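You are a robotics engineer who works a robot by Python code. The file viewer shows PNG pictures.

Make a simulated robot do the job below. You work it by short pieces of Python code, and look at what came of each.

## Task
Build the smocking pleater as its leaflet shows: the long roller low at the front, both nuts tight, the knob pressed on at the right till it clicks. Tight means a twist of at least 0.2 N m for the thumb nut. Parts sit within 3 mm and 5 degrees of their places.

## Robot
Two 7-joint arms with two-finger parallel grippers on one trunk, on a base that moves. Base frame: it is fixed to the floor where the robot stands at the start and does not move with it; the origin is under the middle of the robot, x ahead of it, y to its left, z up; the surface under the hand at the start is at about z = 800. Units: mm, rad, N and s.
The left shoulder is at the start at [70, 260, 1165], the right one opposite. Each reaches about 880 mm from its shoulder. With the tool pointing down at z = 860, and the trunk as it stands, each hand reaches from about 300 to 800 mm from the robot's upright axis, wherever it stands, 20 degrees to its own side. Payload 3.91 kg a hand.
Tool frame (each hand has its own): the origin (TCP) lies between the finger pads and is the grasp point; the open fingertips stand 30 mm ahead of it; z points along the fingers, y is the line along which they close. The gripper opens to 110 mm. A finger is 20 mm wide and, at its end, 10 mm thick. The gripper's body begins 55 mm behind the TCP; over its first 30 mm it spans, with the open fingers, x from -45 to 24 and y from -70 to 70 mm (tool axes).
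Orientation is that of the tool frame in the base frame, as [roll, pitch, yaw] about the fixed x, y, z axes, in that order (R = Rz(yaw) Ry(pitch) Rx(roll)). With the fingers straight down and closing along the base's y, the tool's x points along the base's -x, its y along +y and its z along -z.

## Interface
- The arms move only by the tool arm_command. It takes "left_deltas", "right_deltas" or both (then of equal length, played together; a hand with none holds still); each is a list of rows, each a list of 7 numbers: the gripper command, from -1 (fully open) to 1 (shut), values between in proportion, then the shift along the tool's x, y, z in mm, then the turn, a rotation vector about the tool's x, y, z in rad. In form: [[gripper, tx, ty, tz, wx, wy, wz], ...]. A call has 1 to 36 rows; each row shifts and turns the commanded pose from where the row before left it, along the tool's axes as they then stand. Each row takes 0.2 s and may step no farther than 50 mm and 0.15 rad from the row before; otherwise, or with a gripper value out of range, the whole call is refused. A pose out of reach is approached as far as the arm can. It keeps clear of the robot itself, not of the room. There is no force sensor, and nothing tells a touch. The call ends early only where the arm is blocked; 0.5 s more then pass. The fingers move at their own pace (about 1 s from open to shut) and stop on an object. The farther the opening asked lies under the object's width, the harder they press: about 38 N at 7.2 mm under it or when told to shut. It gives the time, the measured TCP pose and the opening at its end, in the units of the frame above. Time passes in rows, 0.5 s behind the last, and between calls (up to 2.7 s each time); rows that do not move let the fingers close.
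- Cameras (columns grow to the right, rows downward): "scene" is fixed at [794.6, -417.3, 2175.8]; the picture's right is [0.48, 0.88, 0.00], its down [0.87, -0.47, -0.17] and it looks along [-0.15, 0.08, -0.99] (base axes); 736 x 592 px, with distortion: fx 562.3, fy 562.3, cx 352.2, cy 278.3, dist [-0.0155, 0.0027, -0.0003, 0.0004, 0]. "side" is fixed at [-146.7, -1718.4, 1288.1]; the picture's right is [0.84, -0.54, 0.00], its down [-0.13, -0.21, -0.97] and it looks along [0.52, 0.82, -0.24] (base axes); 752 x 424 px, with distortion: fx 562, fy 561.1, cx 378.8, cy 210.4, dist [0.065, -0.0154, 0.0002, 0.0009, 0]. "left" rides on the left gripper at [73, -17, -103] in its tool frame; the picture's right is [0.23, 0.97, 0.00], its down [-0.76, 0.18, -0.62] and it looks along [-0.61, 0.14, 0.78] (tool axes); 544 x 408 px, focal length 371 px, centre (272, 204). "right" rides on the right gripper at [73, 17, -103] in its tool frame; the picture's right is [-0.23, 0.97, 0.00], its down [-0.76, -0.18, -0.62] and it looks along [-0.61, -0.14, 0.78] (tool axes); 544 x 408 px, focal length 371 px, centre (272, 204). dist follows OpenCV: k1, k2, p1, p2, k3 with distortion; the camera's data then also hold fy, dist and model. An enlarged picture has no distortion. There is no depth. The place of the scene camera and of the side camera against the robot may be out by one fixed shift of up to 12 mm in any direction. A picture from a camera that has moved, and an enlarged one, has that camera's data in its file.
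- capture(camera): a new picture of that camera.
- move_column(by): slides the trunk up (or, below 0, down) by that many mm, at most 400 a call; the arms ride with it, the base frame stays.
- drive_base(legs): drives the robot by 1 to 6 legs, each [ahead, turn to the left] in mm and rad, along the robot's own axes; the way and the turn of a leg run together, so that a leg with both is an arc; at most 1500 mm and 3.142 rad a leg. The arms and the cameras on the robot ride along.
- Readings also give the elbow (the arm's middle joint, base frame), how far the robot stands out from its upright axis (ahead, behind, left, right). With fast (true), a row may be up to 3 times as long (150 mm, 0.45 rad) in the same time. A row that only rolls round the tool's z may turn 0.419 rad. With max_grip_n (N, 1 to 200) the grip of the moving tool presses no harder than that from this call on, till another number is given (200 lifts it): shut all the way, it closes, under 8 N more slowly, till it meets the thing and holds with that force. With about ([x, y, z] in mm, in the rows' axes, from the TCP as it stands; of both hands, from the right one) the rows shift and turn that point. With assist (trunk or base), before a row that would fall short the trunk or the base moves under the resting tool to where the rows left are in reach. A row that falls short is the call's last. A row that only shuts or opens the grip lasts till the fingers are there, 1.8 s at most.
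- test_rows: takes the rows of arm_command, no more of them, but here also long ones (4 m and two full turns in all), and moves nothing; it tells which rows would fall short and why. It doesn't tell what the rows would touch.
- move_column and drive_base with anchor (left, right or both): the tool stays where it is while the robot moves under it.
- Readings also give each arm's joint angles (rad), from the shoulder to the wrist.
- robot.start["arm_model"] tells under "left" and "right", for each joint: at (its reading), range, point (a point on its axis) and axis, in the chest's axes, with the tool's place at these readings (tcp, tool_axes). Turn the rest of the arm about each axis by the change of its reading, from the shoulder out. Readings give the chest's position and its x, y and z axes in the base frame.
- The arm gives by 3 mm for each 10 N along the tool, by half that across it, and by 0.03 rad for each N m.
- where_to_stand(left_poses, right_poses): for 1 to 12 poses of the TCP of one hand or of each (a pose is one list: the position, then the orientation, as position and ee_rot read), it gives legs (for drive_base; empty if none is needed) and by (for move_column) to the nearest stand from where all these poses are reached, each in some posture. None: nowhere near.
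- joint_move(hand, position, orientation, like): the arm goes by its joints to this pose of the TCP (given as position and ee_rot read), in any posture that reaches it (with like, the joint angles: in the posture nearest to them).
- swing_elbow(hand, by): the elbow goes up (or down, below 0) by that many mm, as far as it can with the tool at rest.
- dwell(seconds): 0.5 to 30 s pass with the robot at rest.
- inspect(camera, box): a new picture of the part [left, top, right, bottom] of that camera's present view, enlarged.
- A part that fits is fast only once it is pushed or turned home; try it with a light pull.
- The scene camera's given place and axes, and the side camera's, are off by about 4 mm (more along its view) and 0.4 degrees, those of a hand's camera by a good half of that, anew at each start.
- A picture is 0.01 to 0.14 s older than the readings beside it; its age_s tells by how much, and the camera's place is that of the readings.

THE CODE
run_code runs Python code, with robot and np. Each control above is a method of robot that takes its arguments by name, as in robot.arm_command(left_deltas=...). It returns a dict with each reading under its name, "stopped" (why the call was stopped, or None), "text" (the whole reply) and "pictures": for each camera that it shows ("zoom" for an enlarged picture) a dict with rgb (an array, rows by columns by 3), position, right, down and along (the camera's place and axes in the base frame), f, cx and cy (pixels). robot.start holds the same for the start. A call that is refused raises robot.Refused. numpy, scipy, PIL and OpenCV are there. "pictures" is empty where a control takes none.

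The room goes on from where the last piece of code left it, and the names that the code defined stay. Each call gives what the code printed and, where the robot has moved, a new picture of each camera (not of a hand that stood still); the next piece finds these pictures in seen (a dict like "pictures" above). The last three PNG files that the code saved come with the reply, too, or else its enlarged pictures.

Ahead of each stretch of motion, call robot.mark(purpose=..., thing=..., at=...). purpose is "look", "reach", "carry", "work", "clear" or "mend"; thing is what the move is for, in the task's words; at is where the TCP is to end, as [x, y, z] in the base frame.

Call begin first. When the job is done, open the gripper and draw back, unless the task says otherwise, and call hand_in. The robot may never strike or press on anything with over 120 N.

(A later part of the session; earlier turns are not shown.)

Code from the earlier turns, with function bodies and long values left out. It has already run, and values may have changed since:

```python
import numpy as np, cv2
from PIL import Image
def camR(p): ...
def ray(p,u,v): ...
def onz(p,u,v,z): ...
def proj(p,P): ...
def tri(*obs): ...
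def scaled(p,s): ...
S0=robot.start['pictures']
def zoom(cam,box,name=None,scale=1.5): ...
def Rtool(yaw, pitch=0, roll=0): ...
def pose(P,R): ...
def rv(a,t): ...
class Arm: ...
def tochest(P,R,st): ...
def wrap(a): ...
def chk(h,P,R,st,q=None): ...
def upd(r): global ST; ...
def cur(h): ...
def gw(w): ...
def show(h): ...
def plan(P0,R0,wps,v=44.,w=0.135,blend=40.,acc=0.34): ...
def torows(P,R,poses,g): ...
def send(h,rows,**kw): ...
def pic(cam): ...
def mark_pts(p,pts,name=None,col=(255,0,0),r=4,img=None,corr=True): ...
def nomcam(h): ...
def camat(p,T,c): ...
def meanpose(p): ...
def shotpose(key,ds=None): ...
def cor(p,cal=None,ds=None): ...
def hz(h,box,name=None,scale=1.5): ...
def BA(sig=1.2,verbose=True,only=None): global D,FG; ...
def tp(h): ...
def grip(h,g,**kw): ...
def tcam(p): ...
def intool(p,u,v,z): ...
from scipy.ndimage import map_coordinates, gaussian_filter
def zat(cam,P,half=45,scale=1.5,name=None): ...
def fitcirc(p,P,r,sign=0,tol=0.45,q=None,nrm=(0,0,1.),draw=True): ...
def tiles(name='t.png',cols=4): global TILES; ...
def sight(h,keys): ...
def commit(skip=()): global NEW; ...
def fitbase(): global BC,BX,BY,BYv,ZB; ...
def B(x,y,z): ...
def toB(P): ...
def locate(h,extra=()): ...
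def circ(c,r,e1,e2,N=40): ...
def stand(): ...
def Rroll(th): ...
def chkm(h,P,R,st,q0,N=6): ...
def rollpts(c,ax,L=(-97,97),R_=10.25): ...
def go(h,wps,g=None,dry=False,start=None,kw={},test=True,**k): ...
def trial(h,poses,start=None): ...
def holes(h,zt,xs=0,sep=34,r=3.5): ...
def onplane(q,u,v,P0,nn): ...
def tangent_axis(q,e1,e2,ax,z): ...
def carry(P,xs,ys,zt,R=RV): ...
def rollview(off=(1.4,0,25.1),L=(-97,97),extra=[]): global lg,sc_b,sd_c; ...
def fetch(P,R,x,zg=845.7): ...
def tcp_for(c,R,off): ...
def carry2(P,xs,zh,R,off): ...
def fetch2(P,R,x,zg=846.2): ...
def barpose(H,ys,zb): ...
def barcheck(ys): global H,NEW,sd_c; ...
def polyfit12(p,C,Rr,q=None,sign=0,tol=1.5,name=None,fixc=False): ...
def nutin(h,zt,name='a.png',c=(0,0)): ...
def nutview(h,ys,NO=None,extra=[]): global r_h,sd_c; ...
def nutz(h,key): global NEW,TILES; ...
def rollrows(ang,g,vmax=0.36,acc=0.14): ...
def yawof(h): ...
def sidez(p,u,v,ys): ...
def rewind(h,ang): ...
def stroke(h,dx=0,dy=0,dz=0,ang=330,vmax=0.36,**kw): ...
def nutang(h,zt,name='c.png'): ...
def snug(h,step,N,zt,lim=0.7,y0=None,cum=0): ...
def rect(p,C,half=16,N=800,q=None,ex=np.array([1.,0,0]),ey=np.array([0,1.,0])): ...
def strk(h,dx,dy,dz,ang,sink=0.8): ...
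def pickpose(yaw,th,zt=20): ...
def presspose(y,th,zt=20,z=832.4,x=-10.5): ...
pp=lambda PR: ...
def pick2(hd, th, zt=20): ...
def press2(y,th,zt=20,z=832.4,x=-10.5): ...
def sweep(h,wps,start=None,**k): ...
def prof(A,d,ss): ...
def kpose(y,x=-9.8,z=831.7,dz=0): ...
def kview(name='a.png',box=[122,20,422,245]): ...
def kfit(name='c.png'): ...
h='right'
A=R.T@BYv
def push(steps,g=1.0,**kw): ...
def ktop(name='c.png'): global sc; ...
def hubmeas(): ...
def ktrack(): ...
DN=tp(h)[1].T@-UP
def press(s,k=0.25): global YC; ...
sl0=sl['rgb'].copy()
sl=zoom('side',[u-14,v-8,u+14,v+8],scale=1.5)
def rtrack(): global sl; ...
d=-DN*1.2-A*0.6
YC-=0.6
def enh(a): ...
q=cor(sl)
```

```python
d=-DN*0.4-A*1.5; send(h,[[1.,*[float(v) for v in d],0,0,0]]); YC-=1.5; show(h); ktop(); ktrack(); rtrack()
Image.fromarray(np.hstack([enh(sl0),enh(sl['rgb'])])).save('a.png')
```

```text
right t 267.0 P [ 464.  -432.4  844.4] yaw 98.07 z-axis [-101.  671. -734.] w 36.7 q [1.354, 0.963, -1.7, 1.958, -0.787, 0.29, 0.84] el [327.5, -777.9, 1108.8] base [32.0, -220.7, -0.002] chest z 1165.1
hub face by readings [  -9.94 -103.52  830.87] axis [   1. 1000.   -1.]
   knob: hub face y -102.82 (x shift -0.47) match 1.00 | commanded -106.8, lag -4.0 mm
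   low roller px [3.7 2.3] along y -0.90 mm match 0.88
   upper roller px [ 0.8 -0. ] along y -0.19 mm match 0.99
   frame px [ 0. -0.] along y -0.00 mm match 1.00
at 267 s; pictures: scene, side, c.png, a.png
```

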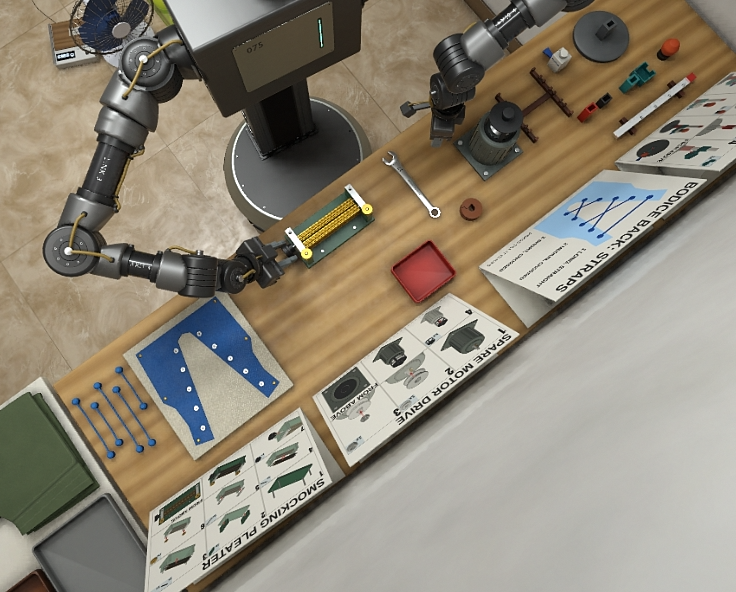

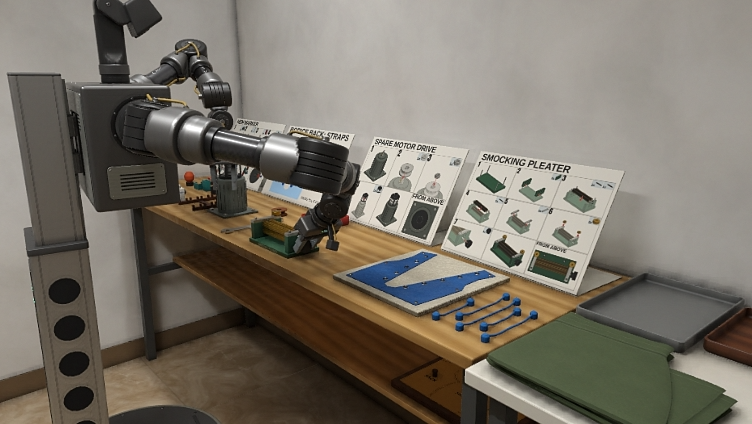

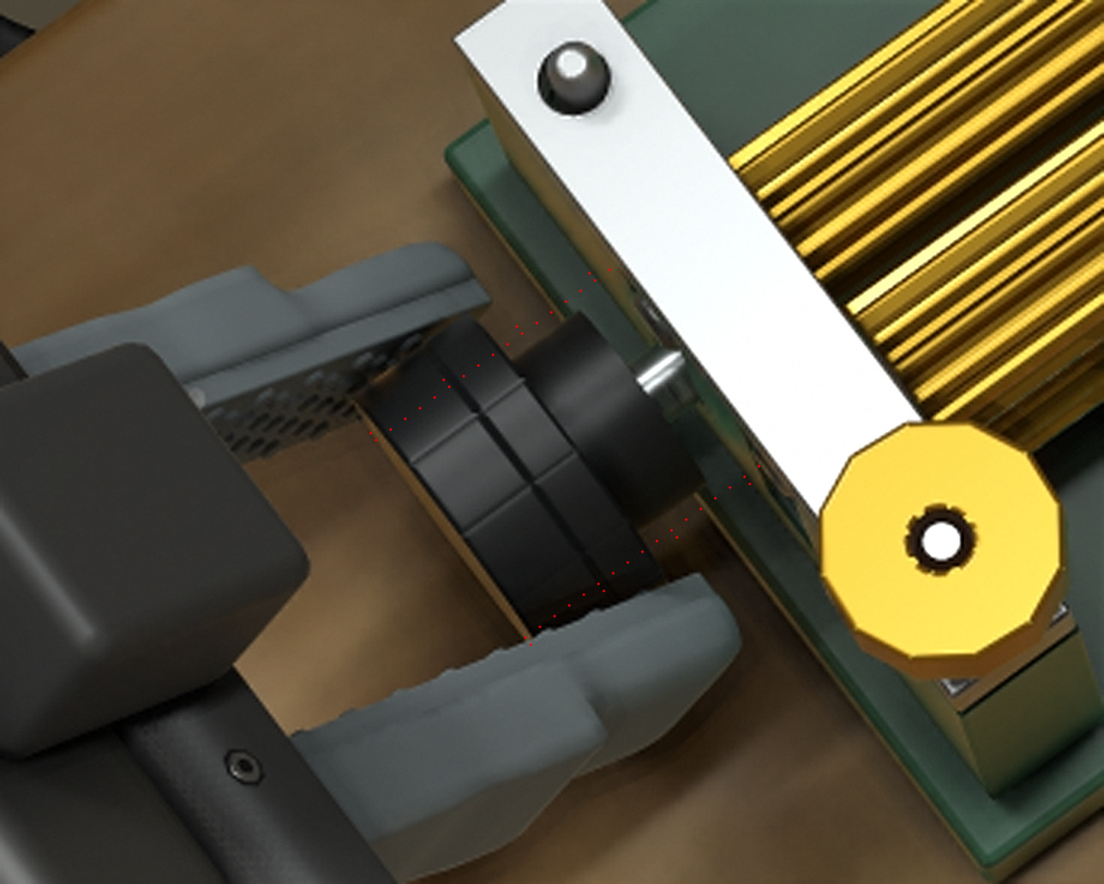

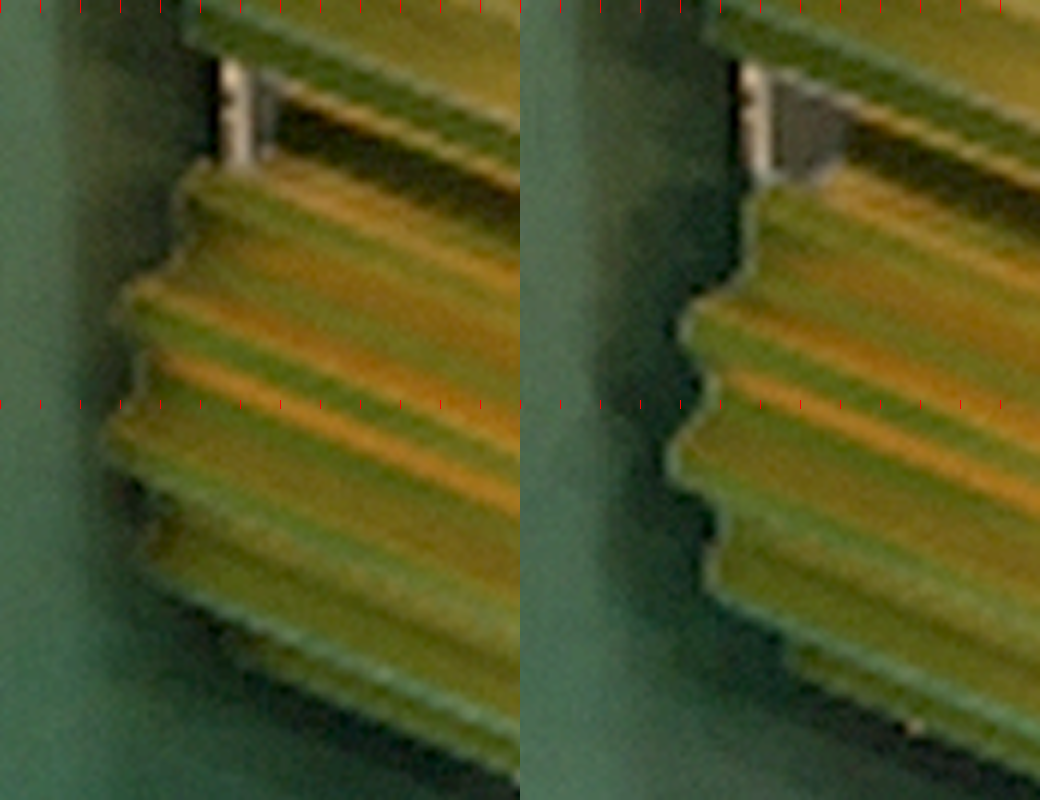

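```python
d=DN*0.9+A*5.6; send(h,[[1.,*[float(v) for v in d/2],0,0,0]]*2); YC+=5.6; show(h); ktop(); ktrack();
```

```text
right t 267.6 P [ 463.9 -432.3  844.3] yaw 98.07 z-axis [-100.  671. -734.] w 36.7 q [1.353, 0.962, -1.696, 1.958, -0.789, 0.288, 0.841] el [327.5, -777.9, 1108.8] base [32.0, -220.7, -0.002] chest z 1165.5
hub face by readings [  -9.99 -103.41  830.77] axis [   2. 1000.   -1.]
   knob: hub face y -102.82 (x shift -0.48) match 0.99 | commanded -101.2, lag 1.6 mm
at 268 s; pictures: scene, side, c.png
```

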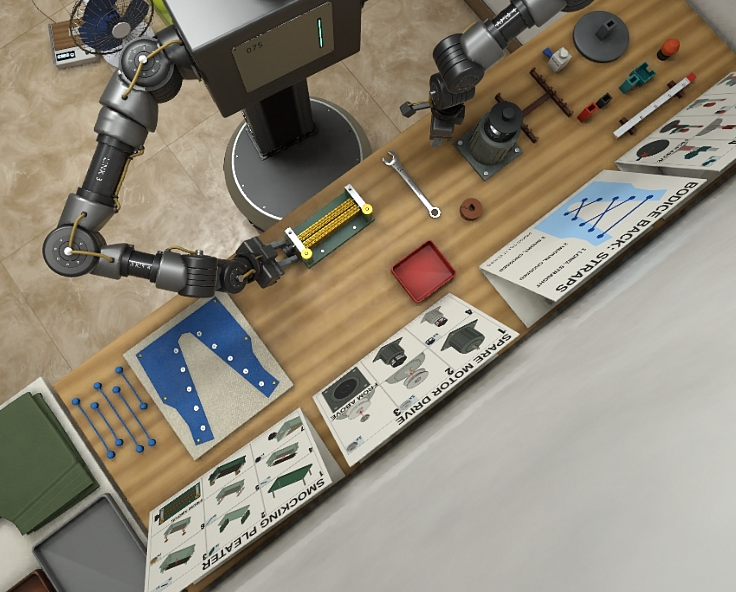

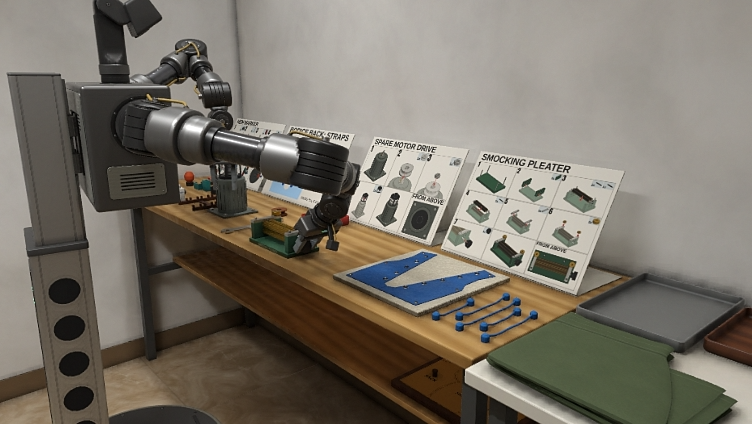

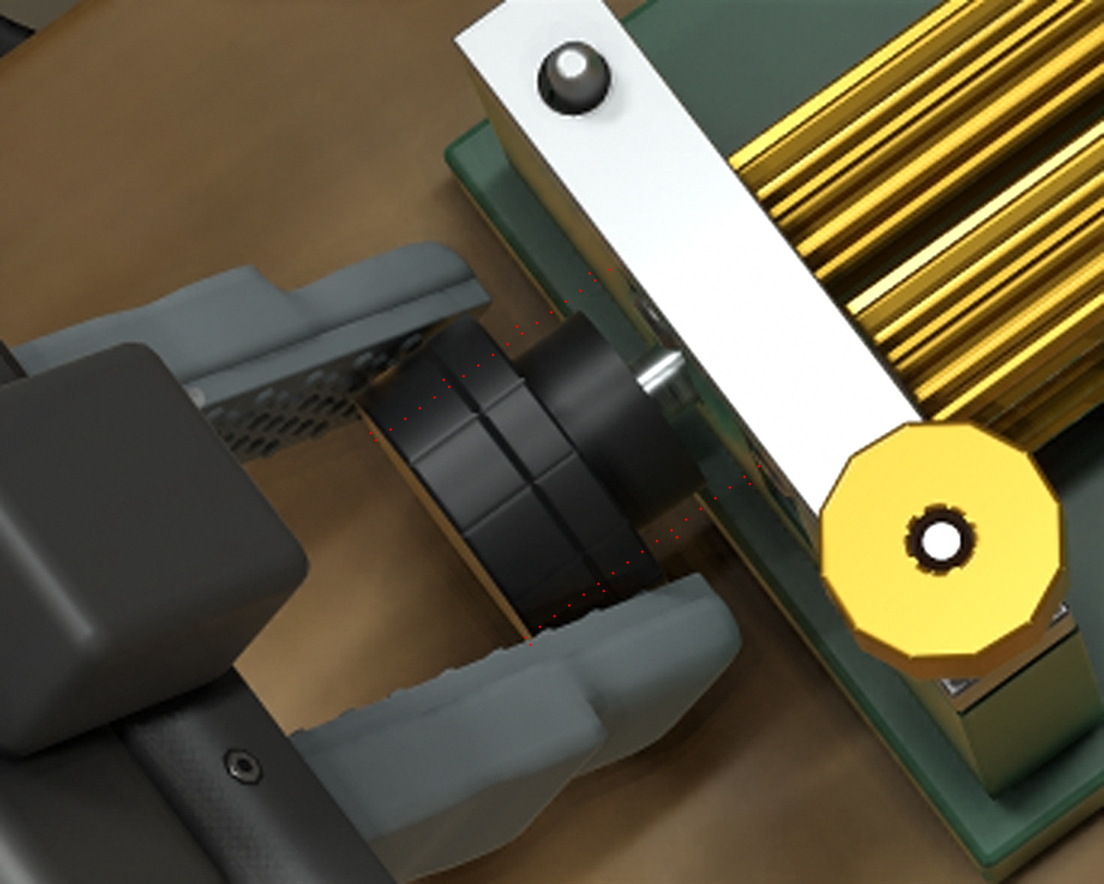

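```python
h='right'; P,R=cur(h)
T=P-R[:,2]*150
go(h,[(T,R)],g=gw(80),start=(P,R),dry=True)
robot.mark(purpose='clear',thing='knob',at=[float(x) for x in T])
send(h,[[gw(54),0,0,0,0,0,0]])
go(h,[(P-R[:,2]*45,R,22),(T,R)],g=gw(80),start=(P,R))
ktop('c.png'); ktrack()
zoom('side',[240,205,330,266],'a.png'); zoom('scene',[262,175,393,280],'b.png');
```

```text
7 rows every row is in reach
right t 270.4 P [ 479.5 -530.   956.2] yaw 98.07 z-axis [-100.  671. -734.] w 80.0 q [1.597, 1.145, -1.616, 1.892, -1.068, 0.6, 0.747] el [281.2, -815.3, 1167.5] base [32.0, -220.7, -0.002] chest z 1165.4
  off by [0.63 3.   1.74] [0. 0. 0.] rows 8
hub face by readings [  -8.58 -202.33  942.67] axis [   2. 1000.   -1.]
   knob: hub face y -102.69 (x shift -0.46) match 0.99 | commanded -101.2, lag 1.5 mm
at 270 s; pictures: scene, right, side, c.png, a.png, b.png
```

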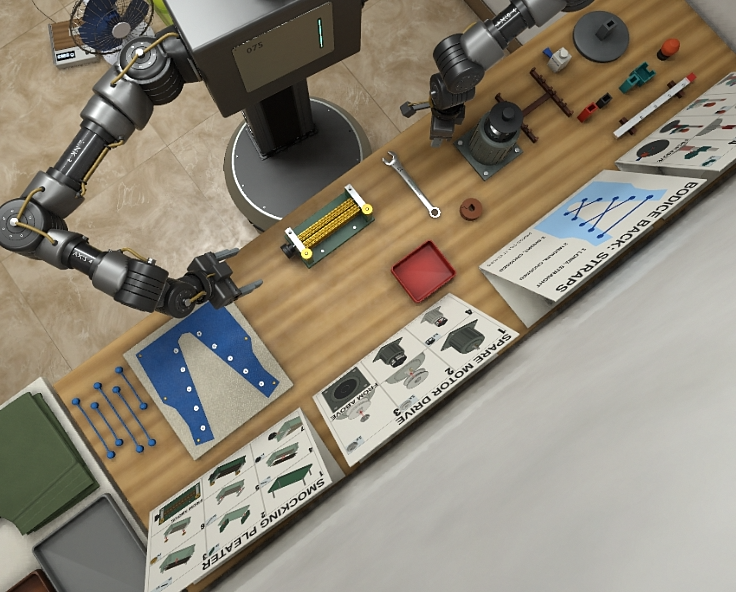

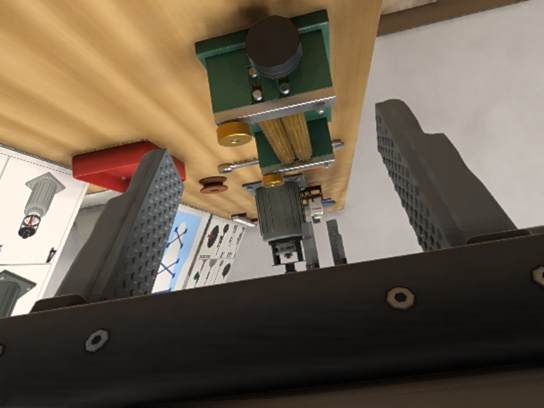

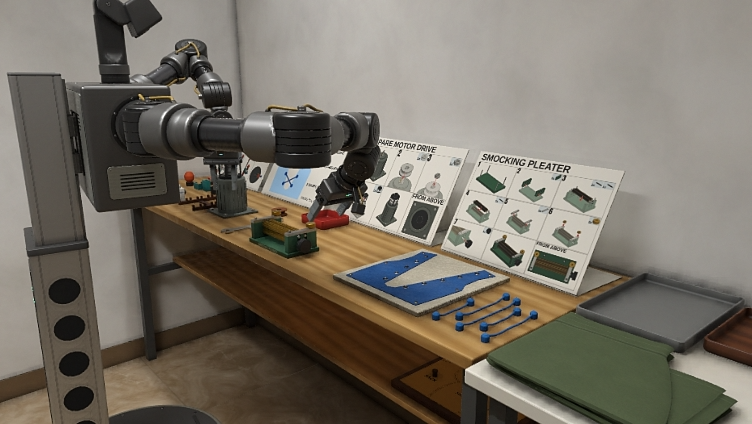

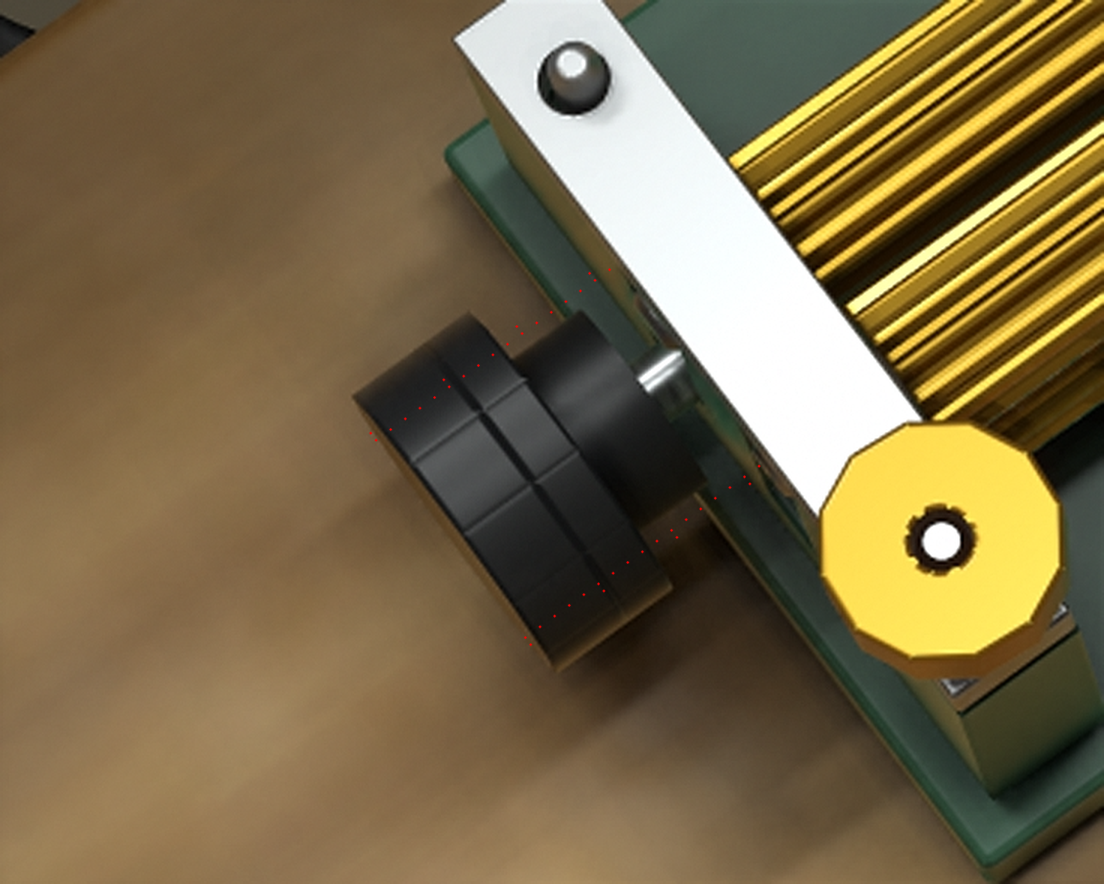

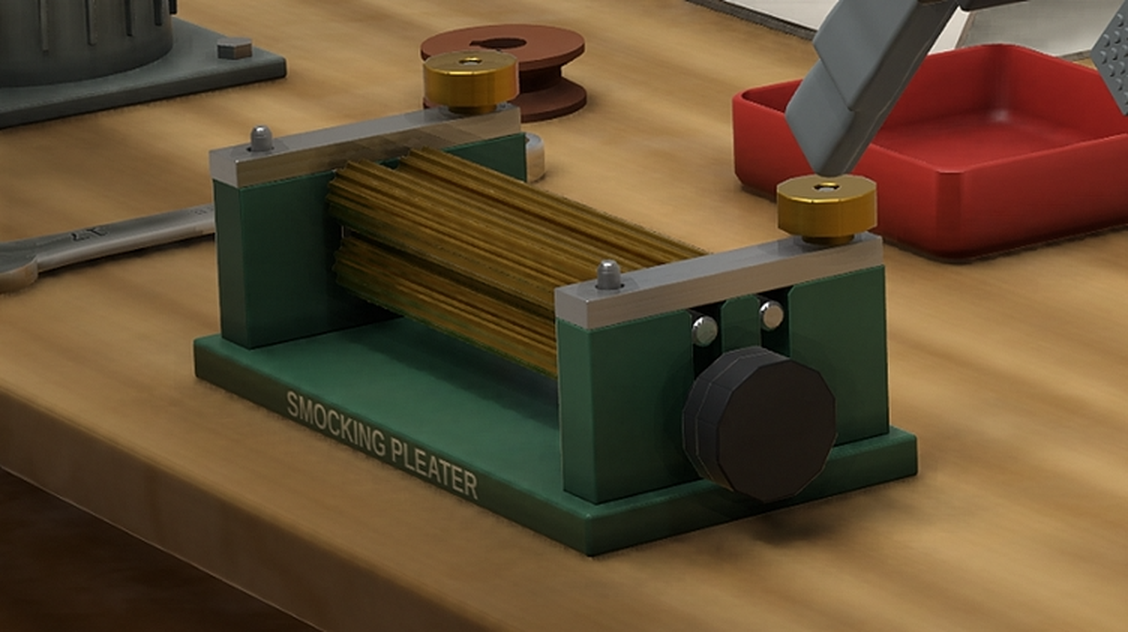

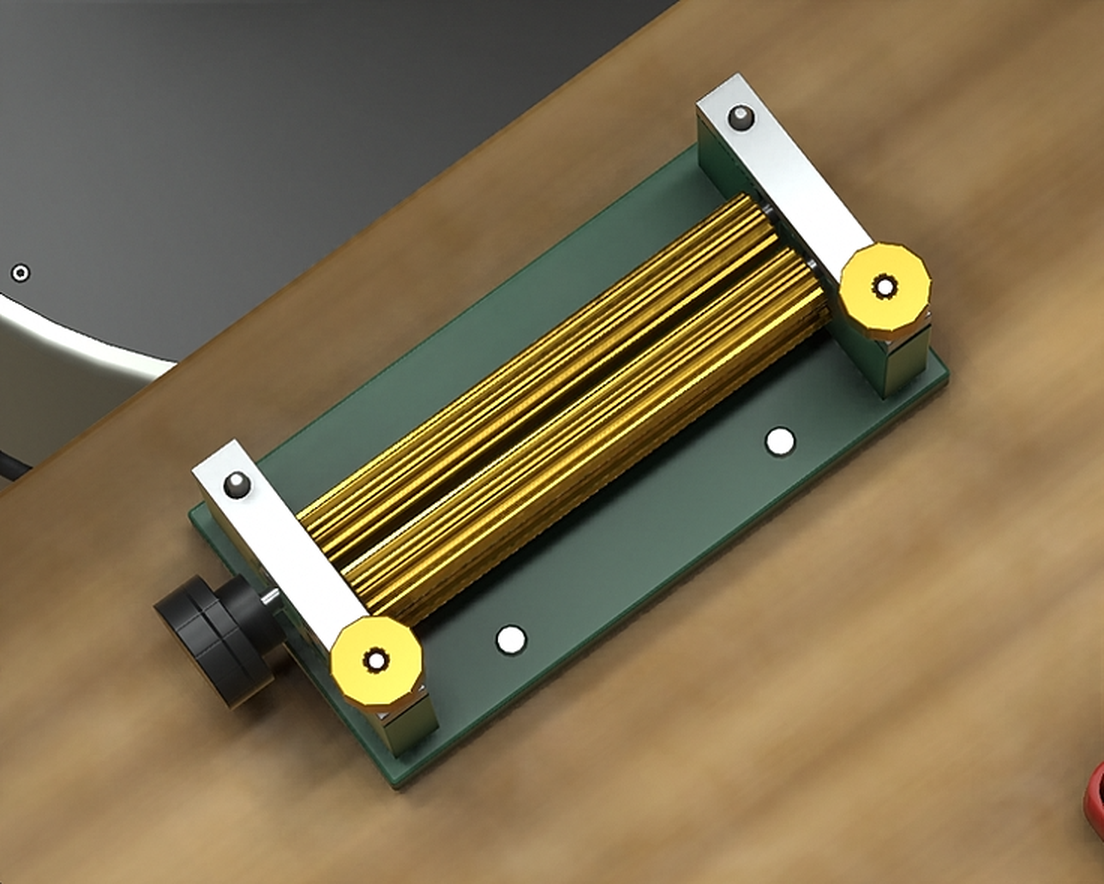

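```python
for ys,was in((-90,2.5),(90,23.5)):
    ps=zat('scene',B(34,ys,880.7),half=20,scale=1); x=polyfit12(ps,B(34,ys,880.7),12.9,tol=1.2); print('nut',ys,toB(np.r_[x[:2],880.7]).round(1),'r %.1f angle %.1f (when tightened %.1f)'%(x[2],x[3]%30,was))
a=S0['scene']['rgb']; b=pic('scene')['rgb']
Image.fromarray(np.hstack([a,b])).save('a.png')
d=np.abs(gaussian_filter(a.astype(float),(1,1,0))-gaussian_filter(b.astype(float),(1,1,0))).max(2)
Image.fromarray(np.clip(d*4,0,255).astype(np.uint8)).resize((1104,888)).save('b.png')
pz=hz('right',[172,0,372,150],scale=2); Image.fromarray(pz['rgb'][::-1,::-1]).save('c.png')
show('left'); show('right')
```

```text
nut -90 [ 34.1 -90.2 880.7] r 12.5 angle 2.9 (when tightened 2.5)
nut 90 [ 34.2  89.5 880.7] r 12.5 angle 24.3 (when tightened 23.5)
left t 270.4 P [400.   29.  941.8] yaw 54.81 z-axis [    4.    -1. -1000.] w 49.5 q [2.128, 0.623, -2.196, 2.47, -1.058, 0.072, -2.023] el [388.3, 238.6, 1321.6] base [32.0, -220.7, -0.002] chest z 1165.4
right t 270.4 P [ 479.5 -530.   956.2] yaw 98.07 z-axis [-100.  671. -734.] w 80.0 q [1.597, 1.145, -1.616, 1.892, -1.068, 0.6, 0.747] el [281.2, -815.3, 1167.5] base [32.0, -220.7, -0.002] chest z 1165.4
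at 270 s; pictures: a.png, b.png, c.png
```

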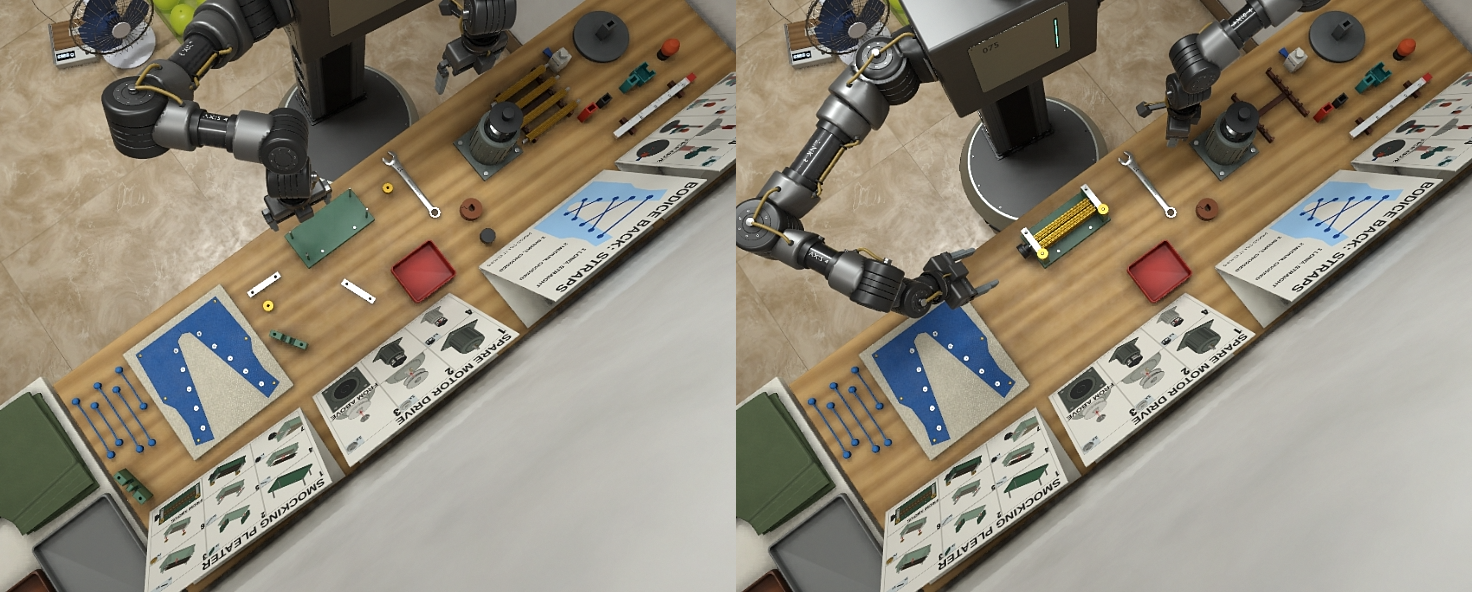

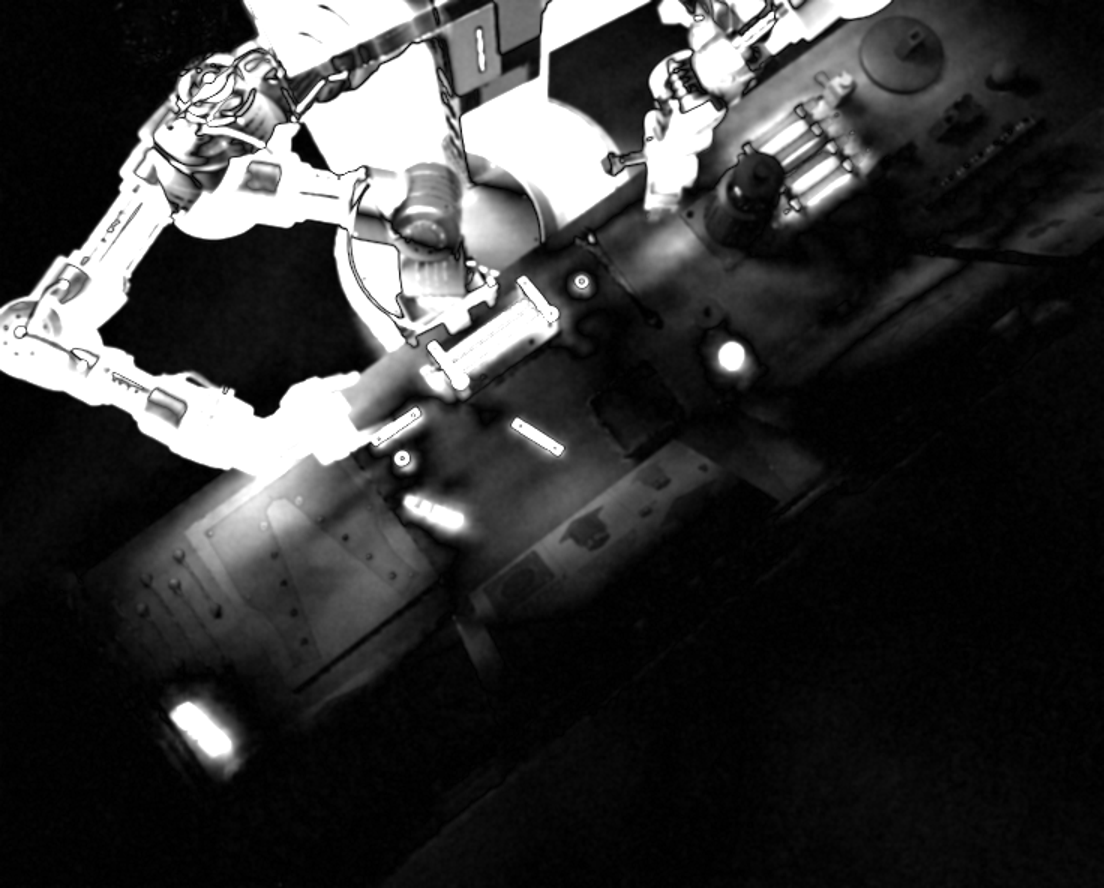

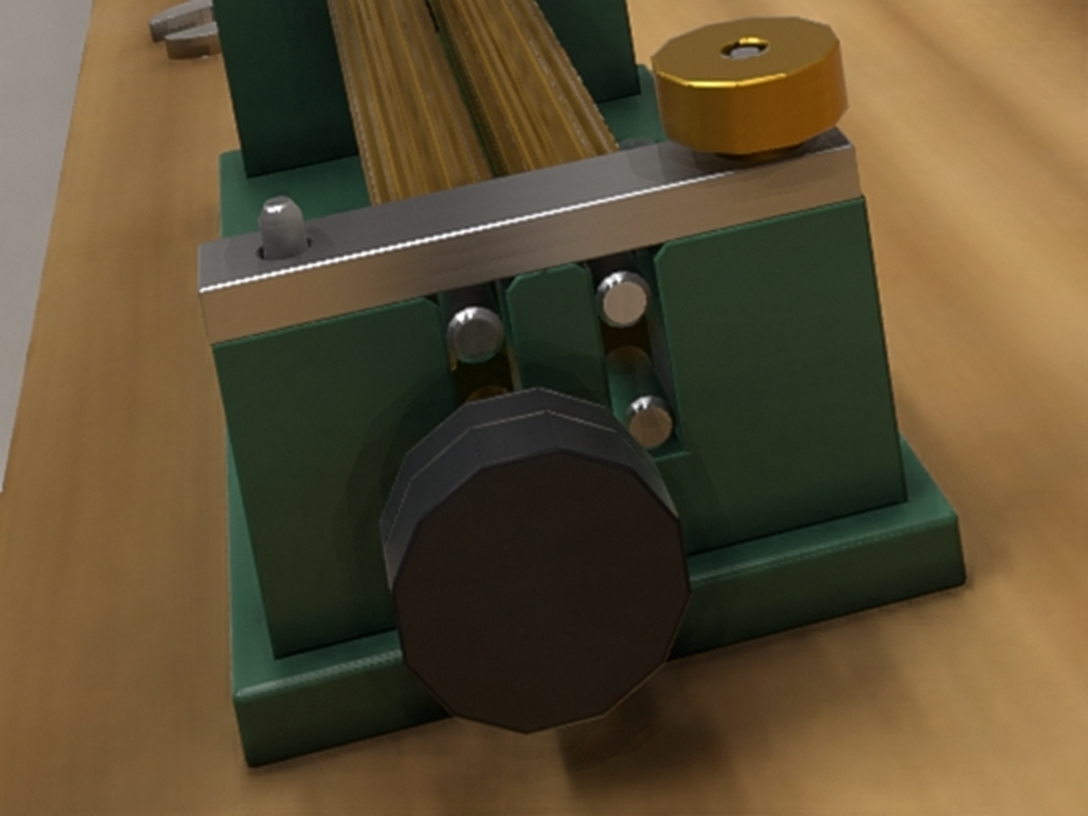

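Request:
hand_in()

```text
Handed in.
```

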